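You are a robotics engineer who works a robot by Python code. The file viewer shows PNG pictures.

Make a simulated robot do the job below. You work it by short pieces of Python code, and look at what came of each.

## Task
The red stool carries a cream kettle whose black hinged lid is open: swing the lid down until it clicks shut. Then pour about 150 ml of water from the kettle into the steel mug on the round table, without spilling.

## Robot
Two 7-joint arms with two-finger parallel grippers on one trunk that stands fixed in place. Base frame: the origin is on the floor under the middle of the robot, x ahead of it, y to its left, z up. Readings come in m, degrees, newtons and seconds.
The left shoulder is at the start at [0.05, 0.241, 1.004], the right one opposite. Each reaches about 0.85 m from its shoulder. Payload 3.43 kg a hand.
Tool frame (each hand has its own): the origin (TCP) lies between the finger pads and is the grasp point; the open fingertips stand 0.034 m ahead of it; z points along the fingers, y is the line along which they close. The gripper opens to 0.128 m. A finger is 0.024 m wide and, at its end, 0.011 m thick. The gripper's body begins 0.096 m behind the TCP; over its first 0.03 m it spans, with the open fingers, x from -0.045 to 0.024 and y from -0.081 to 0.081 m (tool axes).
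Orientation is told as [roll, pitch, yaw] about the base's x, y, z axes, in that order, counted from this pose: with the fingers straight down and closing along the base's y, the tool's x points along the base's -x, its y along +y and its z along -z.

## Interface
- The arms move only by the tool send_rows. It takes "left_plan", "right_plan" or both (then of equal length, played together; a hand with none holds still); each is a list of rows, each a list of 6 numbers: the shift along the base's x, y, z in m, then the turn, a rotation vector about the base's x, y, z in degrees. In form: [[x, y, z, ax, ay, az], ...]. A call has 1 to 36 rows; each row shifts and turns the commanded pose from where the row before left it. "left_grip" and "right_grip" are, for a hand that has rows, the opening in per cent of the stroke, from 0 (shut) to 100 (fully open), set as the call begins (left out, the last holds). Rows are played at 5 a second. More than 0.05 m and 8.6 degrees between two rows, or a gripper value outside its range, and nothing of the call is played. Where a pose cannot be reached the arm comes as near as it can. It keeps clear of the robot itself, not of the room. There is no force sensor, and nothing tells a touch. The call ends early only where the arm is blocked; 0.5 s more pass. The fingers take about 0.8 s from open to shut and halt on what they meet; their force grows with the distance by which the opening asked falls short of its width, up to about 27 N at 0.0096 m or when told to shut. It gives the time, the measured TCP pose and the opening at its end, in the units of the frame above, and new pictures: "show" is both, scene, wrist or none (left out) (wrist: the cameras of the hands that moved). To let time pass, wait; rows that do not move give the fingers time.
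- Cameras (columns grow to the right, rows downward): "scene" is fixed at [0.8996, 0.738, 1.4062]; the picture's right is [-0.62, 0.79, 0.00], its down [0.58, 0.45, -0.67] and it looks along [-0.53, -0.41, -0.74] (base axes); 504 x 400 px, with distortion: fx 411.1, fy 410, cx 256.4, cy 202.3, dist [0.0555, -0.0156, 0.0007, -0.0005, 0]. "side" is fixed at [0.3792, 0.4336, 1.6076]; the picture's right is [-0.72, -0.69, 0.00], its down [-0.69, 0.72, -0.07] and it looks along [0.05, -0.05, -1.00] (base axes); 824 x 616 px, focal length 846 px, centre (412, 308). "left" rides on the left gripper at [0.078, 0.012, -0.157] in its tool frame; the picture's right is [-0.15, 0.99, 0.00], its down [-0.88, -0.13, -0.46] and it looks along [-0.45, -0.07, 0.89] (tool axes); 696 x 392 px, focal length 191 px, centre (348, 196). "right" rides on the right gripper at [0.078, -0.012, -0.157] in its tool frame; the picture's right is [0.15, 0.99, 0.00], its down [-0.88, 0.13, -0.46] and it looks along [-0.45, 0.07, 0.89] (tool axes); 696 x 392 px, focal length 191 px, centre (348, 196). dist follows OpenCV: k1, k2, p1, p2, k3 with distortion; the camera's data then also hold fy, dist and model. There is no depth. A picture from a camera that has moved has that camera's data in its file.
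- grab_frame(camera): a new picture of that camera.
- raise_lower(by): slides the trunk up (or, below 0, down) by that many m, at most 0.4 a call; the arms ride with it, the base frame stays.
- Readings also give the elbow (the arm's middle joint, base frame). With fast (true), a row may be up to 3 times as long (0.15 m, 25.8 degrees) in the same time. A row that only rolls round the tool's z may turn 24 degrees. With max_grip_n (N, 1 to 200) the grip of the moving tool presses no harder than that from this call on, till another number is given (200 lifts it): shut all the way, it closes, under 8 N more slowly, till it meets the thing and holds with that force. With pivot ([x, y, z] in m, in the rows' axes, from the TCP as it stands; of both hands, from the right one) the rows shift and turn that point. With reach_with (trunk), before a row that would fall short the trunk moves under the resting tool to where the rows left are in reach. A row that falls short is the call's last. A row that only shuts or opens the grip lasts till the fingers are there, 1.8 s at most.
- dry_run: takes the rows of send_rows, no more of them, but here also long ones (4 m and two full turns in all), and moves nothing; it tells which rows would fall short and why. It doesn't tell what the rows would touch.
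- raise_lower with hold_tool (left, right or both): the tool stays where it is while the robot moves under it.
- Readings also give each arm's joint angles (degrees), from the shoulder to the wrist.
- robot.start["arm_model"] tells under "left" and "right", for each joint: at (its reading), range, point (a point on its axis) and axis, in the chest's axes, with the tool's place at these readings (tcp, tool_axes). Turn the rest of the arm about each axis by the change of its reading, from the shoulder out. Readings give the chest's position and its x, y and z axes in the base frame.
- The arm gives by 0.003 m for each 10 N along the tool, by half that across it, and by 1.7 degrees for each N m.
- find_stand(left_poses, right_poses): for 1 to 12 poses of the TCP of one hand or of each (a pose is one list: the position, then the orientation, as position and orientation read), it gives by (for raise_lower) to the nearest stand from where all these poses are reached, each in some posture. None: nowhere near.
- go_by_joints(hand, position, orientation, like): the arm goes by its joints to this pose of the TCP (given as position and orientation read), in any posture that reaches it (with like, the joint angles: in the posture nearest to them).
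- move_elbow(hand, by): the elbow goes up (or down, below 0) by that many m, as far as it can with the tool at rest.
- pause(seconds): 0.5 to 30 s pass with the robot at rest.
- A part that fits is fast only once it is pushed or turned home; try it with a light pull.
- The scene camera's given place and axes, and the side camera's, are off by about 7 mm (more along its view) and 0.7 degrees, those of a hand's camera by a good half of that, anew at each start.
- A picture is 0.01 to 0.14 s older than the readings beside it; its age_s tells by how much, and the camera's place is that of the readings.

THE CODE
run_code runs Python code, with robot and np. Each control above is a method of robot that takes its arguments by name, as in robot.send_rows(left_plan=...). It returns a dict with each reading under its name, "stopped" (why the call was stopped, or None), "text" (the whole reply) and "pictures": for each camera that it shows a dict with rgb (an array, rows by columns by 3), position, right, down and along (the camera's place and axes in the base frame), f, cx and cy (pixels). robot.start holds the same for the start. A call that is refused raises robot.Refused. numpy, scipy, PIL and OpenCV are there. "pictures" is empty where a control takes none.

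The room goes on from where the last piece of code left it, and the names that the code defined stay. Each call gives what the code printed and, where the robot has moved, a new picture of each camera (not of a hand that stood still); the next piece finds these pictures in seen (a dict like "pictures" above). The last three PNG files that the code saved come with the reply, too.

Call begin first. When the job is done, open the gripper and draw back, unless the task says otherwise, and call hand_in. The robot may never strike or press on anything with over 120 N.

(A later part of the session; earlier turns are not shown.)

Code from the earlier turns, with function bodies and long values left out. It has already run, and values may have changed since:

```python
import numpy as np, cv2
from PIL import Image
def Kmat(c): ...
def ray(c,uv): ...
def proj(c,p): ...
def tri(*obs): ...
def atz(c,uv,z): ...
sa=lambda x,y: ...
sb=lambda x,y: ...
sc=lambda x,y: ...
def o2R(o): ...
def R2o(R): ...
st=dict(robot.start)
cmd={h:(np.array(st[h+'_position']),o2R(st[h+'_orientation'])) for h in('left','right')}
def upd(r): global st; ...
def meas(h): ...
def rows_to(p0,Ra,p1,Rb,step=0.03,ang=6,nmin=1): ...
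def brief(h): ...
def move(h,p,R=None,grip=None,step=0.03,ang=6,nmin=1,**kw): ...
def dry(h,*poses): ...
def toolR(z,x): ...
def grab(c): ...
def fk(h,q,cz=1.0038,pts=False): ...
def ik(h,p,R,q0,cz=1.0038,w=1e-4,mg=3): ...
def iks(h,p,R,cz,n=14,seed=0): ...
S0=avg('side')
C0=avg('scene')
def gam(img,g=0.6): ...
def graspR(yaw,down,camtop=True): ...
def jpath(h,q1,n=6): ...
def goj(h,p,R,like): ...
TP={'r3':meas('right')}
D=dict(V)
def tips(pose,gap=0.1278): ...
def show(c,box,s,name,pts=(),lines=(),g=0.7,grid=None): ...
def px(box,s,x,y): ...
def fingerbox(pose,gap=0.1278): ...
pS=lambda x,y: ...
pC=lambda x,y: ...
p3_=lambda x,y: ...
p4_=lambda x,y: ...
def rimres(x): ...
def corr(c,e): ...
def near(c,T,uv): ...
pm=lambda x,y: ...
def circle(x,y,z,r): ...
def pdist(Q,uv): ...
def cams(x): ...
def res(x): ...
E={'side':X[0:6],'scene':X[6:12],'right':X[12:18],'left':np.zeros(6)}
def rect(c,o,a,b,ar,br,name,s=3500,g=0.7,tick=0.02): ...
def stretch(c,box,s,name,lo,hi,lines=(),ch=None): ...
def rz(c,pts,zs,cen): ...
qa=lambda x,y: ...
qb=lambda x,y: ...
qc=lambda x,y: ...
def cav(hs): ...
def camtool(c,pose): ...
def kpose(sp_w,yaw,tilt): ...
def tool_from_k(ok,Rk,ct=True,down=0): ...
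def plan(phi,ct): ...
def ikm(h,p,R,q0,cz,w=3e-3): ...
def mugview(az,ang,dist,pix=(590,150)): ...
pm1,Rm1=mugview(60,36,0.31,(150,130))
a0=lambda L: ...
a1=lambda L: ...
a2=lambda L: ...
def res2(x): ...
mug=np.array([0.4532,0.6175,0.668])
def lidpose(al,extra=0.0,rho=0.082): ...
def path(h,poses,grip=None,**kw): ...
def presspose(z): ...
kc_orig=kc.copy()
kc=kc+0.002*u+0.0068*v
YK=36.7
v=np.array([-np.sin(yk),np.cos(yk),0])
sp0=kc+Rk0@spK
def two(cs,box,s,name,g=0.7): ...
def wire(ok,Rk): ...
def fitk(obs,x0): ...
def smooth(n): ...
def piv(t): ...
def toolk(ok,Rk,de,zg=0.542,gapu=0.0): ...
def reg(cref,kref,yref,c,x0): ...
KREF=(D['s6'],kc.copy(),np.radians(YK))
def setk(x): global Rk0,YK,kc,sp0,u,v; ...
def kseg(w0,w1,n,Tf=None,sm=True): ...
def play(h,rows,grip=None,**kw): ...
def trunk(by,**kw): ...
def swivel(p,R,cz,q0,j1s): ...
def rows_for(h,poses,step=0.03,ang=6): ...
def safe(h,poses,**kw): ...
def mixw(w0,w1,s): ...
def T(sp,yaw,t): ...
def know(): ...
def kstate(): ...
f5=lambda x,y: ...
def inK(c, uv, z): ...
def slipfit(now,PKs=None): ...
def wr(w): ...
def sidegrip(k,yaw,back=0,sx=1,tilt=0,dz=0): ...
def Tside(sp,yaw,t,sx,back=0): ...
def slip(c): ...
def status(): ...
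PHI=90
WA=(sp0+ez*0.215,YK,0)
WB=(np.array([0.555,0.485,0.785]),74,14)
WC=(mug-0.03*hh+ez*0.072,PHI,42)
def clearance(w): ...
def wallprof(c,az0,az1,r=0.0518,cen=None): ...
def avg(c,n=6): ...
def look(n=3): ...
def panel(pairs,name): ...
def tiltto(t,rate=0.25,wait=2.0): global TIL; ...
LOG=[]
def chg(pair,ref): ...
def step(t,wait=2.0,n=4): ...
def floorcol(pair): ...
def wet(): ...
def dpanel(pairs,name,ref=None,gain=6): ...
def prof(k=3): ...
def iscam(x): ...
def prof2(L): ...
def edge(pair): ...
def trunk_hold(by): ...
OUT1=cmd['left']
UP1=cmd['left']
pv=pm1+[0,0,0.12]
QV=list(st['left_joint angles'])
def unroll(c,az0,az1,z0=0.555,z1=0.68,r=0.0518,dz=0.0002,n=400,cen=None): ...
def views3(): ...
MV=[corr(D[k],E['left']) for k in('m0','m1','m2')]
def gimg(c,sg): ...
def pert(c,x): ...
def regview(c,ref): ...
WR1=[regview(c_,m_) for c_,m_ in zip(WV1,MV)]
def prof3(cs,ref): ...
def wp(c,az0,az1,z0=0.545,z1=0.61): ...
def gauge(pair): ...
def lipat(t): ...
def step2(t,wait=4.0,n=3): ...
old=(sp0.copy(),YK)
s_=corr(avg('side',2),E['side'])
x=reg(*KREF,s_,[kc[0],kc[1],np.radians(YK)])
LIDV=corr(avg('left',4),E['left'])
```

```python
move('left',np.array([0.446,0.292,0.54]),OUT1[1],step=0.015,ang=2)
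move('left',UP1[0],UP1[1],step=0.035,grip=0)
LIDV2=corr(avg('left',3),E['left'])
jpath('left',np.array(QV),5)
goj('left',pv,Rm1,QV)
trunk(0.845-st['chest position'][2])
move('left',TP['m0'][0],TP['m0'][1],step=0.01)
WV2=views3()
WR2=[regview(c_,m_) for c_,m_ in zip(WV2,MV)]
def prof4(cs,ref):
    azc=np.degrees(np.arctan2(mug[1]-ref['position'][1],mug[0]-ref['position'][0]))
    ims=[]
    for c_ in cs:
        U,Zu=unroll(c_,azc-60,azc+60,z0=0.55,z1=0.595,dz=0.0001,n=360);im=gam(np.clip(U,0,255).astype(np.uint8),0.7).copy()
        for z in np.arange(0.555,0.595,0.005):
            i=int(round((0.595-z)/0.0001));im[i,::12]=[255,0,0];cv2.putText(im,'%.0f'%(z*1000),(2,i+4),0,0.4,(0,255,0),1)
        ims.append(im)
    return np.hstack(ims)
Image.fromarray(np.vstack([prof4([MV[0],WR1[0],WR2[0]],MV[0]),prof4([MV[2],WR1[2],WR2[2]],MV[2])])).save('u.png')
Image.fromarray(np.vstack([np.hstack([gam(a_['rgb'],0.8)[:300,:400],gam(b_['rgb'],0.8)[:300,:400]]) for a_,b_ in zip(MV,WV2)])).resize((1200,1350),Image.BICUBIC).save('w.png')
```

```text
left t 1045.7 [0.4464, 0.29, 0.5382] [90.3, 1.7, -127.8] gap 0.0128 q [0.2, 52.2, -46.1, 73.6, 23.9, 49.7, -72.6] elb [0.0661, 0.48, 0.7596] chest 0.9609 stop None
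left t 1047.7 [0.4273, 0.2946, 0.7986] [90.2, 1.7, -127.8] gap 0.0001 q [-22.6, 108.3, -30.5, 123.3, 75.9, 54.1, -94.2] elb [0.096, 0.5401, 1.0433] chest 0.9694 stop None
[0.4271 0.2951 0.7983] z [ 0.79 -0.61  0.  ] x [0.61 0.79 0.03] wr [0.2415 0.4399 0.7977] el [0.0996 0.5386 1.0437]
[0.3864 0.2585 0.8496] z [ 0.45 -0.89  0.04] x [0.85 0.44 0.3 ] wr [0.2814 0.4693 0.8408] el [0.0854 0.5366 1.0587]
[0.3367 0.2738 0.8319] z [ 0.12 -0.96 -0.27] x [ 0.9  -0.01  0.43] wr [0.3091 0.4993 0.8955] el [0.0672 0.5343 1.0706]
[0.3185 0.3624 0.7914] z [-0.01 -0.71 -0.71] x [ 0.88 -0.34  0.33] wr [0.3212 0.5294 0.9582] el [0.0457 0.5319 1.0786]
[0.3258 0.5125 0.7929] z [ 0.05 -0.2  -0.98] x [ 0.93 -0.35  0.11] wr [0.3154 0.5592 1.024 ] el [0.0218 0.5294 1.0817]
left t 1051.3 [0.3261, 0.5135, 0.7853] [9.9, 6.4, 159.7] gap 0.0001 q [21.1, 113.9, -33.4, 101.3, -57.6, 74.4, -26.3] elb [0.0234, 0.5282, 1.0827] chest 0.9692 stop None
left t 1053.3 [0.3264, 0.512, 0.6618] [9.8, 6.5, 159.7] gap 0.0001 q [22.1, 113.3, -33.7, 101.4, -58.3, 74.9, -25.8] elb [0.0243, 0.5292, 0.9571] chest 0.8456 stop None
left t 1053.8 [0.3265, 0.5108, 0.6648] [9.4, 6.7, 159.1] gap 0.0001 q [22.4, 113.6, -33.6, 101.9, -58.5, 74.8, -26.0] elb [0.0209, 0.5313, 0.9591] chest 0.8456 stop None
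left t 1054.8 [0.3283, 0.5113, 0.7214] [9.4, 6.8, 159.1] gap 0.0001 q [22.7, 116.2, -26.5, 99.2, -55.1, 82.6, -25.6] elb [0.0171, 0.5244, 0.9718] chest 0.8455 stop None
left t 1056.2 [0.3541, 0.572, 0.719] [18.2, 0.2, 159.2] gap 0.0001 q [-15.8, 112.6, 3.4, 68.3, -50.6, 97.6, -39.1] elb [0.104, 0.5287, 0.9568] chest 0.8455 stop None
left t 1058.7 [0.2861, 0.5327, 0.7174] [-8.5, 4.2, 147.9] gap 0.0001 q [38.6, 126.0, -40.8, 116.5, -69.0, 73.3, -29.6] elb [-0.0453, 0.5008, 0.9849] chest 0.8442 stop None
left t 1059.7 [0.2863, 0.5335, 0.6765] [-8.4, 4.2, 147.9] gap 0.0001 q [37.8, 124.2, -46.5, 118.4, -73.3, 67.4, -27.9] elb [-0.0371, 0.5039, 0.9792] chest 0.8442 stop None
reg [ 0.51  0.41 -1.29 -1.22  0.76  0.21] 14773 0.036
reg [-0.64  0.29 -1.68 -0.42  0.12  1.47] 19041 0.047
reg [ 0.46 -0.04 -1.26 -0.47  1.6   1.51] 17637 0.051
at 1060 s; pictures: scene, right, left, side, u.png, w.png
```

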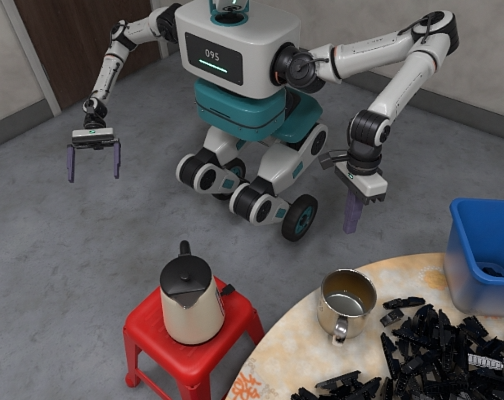

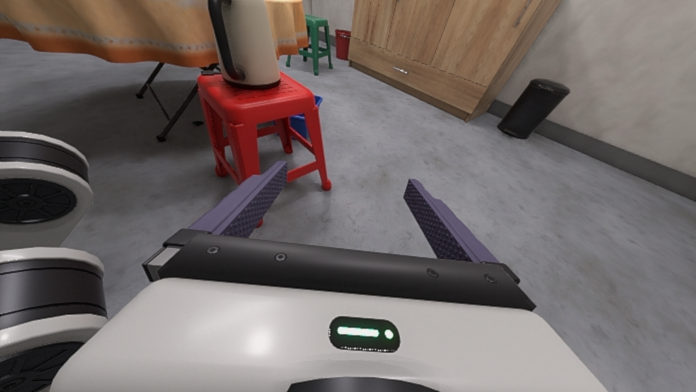

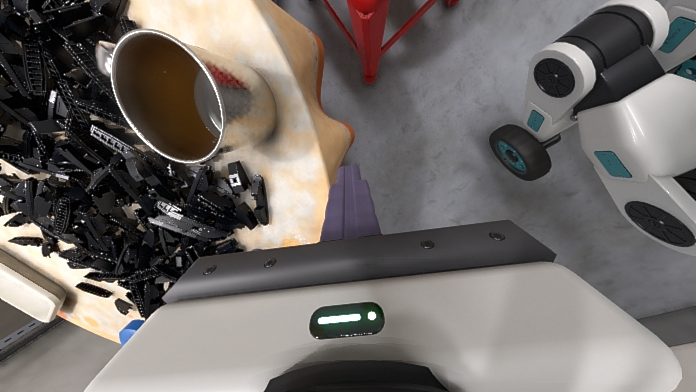

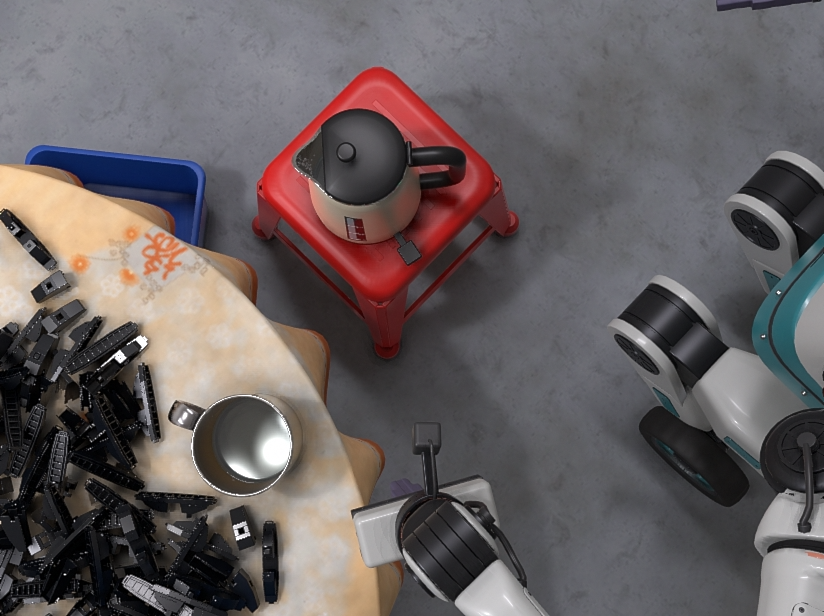

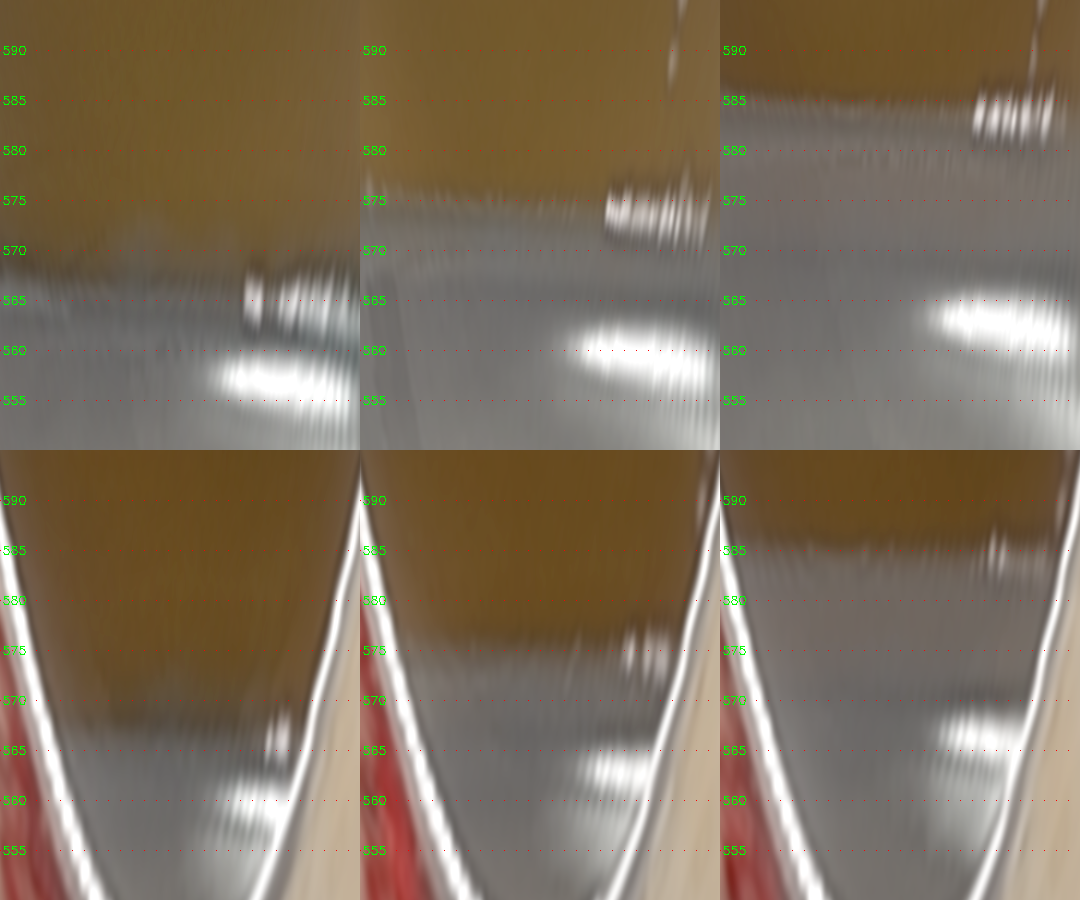

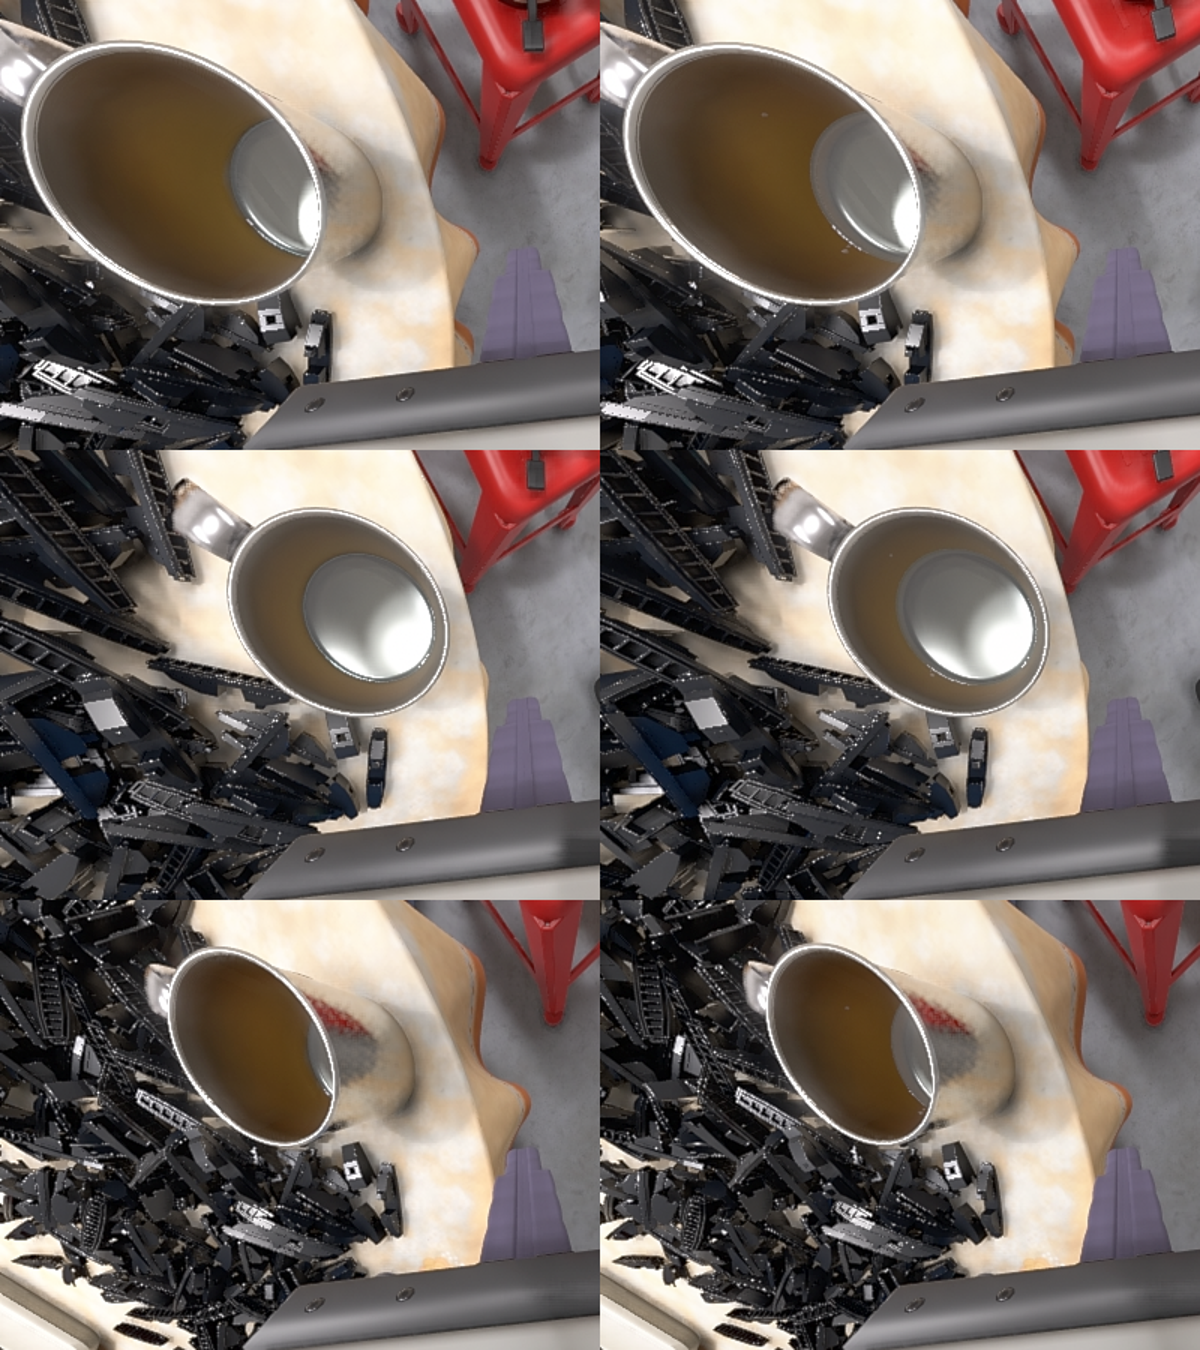

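```python
move('left',cmd['left'][0]+[0,0,0.02],step=0.02)
trunk(1.0038-st['chest position'][2])
move('left',np.array([0.27,0.42,0.88]),step=0.025)
play('left',[[0]*6]*2,grip=100);brief('left');brief('right')
Cn,Sn=grab('scene'),grab('side')
Image.fromarray(np.vstack([np.hstack([np.array(Image.fromarray(C0['rgb']).resize((776,616))),S0['rgb']]),np.hstack([np.array(Image.fromarray(Cn['rgb']).resize((776,616))),Sn['rgb']])])).save('cmp.png')
# black piece on the floor: was it there from the first?
rn=corr(grab('right'),E['right']);Image.fromarray(rn['rgb']).save('rn.png')
Image.fromarray(np.vstack([np.hstack([D['r0']['rgb'],D['l0']['rgb']]),np.hstack([D['r2']['rgb'],gam(LIDV2['rgb'],0.8)])])).save('early.png')
```

```text
left t 1061.0 [0.2863, 0.5327, 0.6981] [-8.4, 4.3, 147.9] gap 0.0001 q [38.3, 125.2, -43.6, 117.6, -71.0, 70.3, -28.8] elb [-0.0445, 0.501, 0.9811] chest 0.8442 stop None
left t 1063.5 [0.2863, 0.5336, 0.8574] [-8.4, 4.2, 147.9] gap 0.0001 q [39.0, 124.6, -44.1, 117.6, -71.7, 70.8, -28.6] elb [-0.0437, 0.5009, 1.1415] chest 1.0046 stop None
left t 1065.0 [0.2689, 0.4194, 0.8796] [-8.4, 4.2, 147.9] gap 0.0001 q [37.5, 127.4, -29.1, 135.7, -67.4, 73.7, -8.2] elb [-0.0473, 0.4947, 1.1591] chest 1.0047 stop None
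left t 1066.4 [0.269, 0.4194, 0.8794] [-8.4, 4.2, 148.0] gap 0.1279 q [37.5, 127.4, -29.2, 135.7, -67.4, 73.6, -8.3] elb [-0.0473, 0.4947, 1.1591] chest 1.0047 stop None
right t 1066.4 [0.4502, -0.2818, 0.6612] [0.0, 69.9, -134.7] gap 0.1278 q [-12.4, 67.7, -21.2, 103.4, -23.2, 21.5, -107.9] elb [0.0432, -0.5268, 0.8793] chest 1.0047 stop None
at 1066 s; pictures: scene, right, left, side, cmp.png, rn.png, early.png
```

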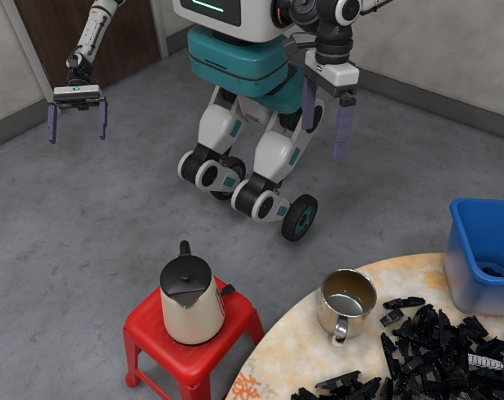

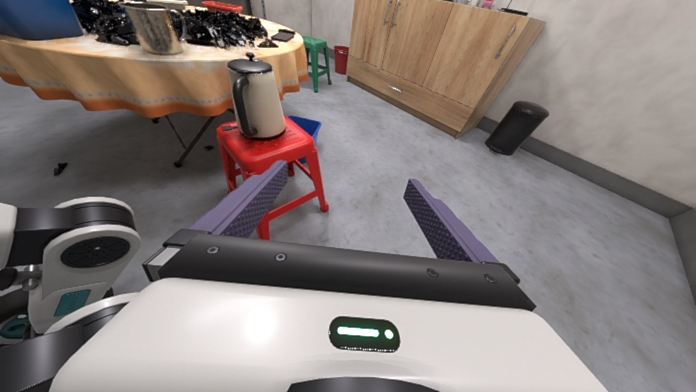

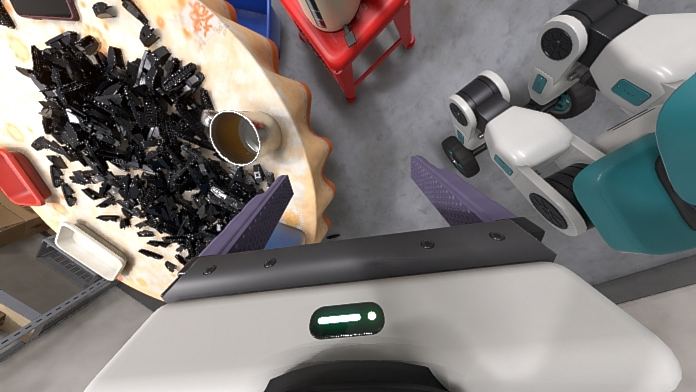

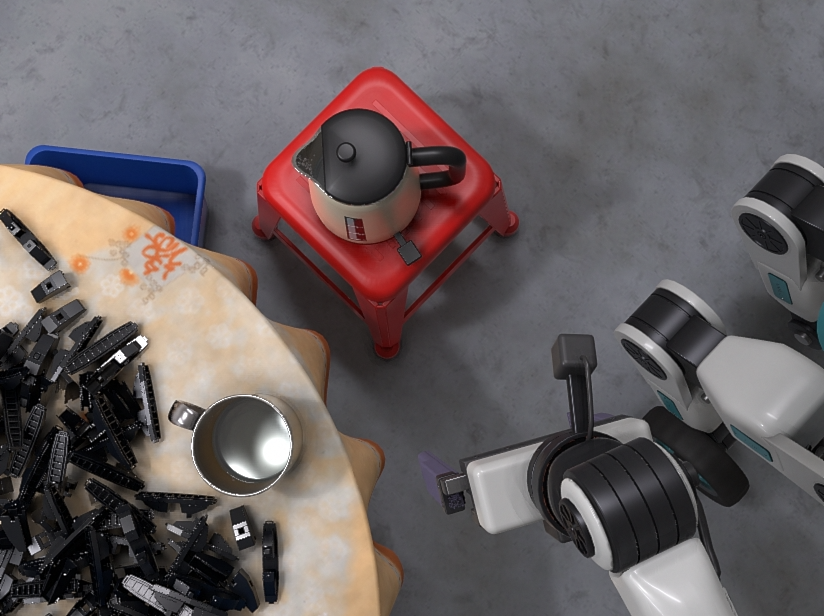

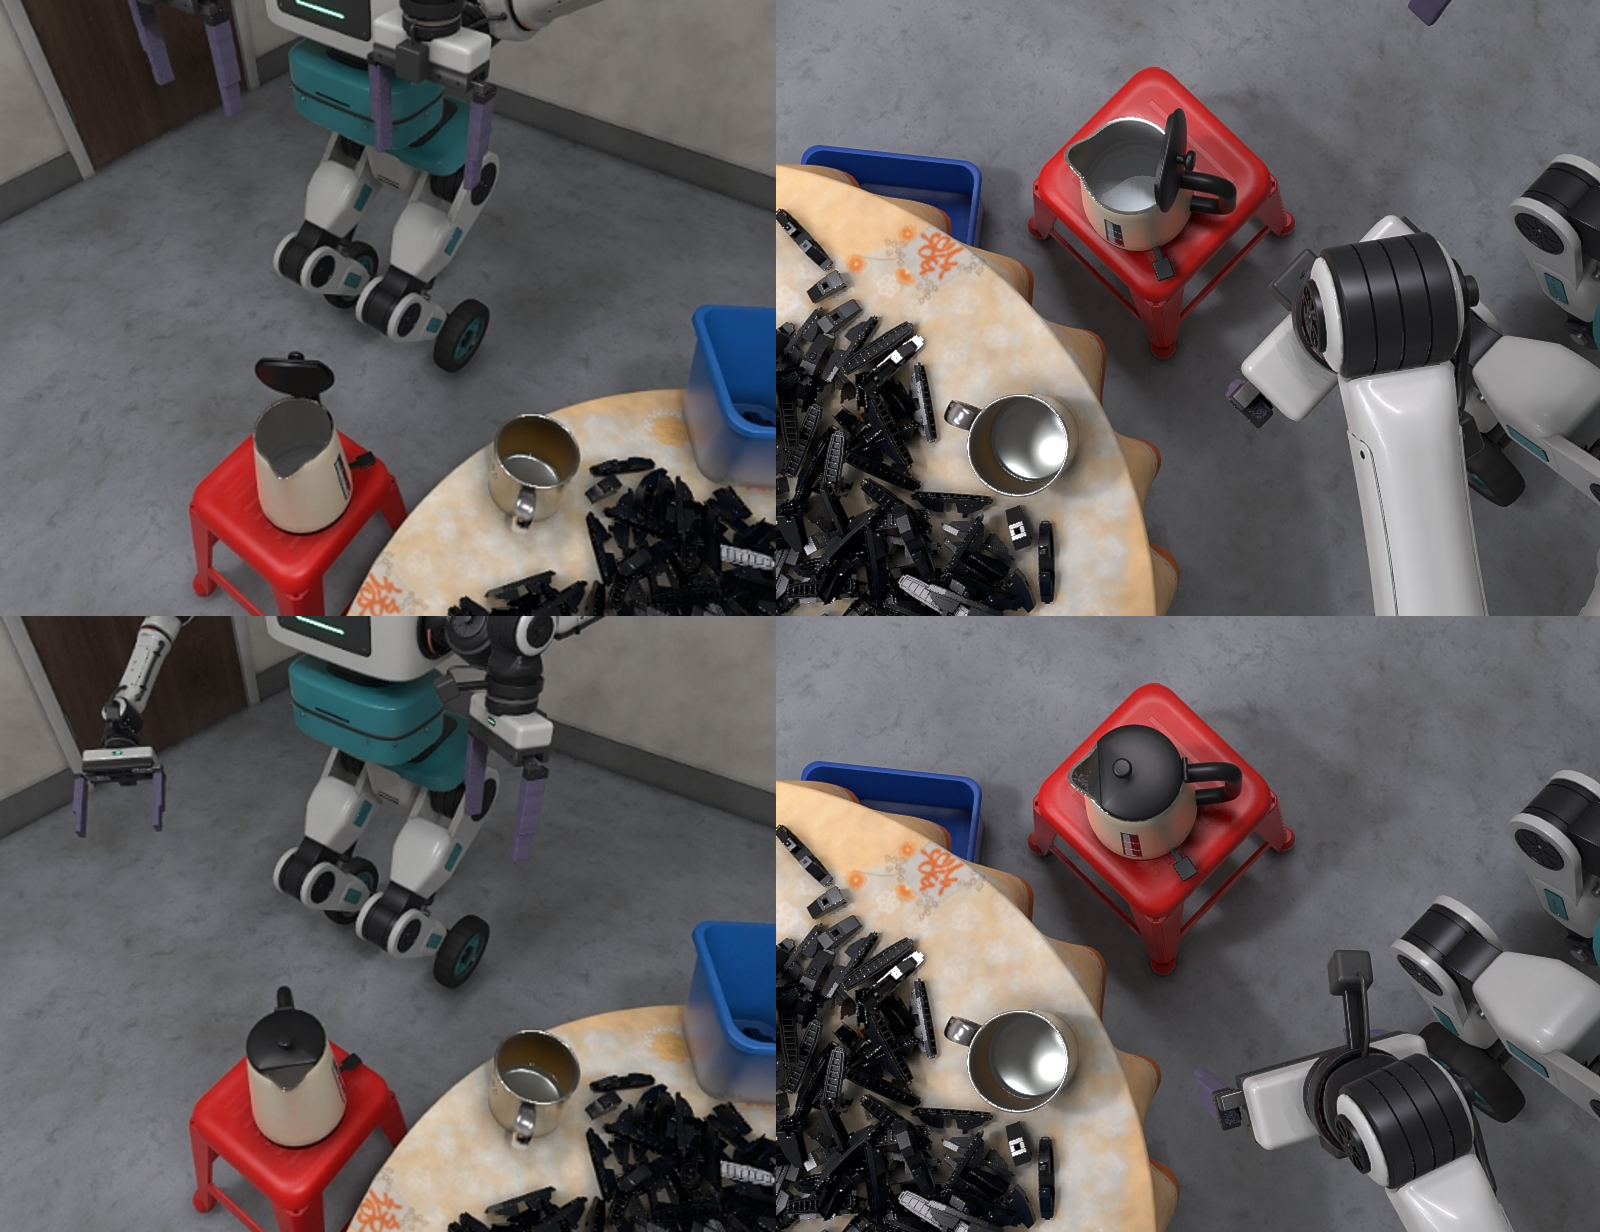

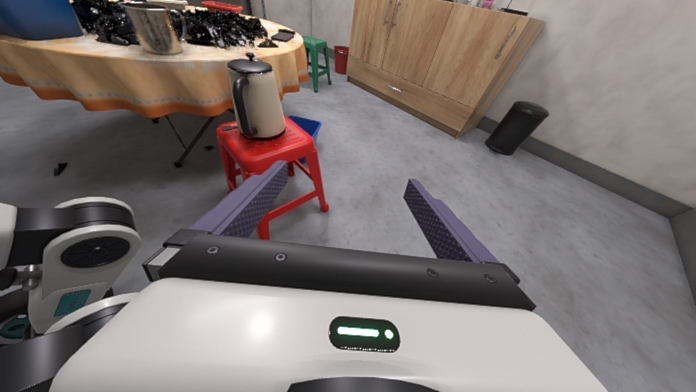

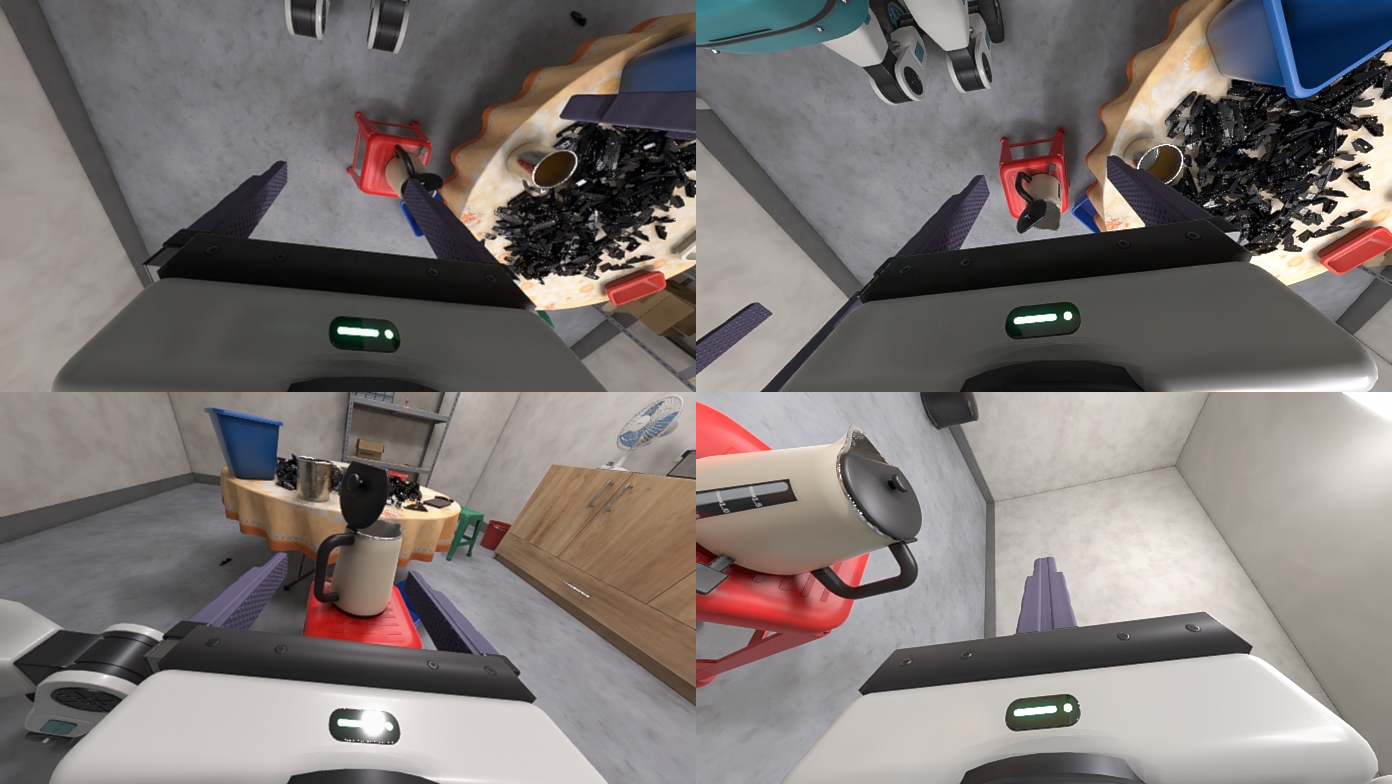

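Request:
hand_in()

```text
Handed in.
```

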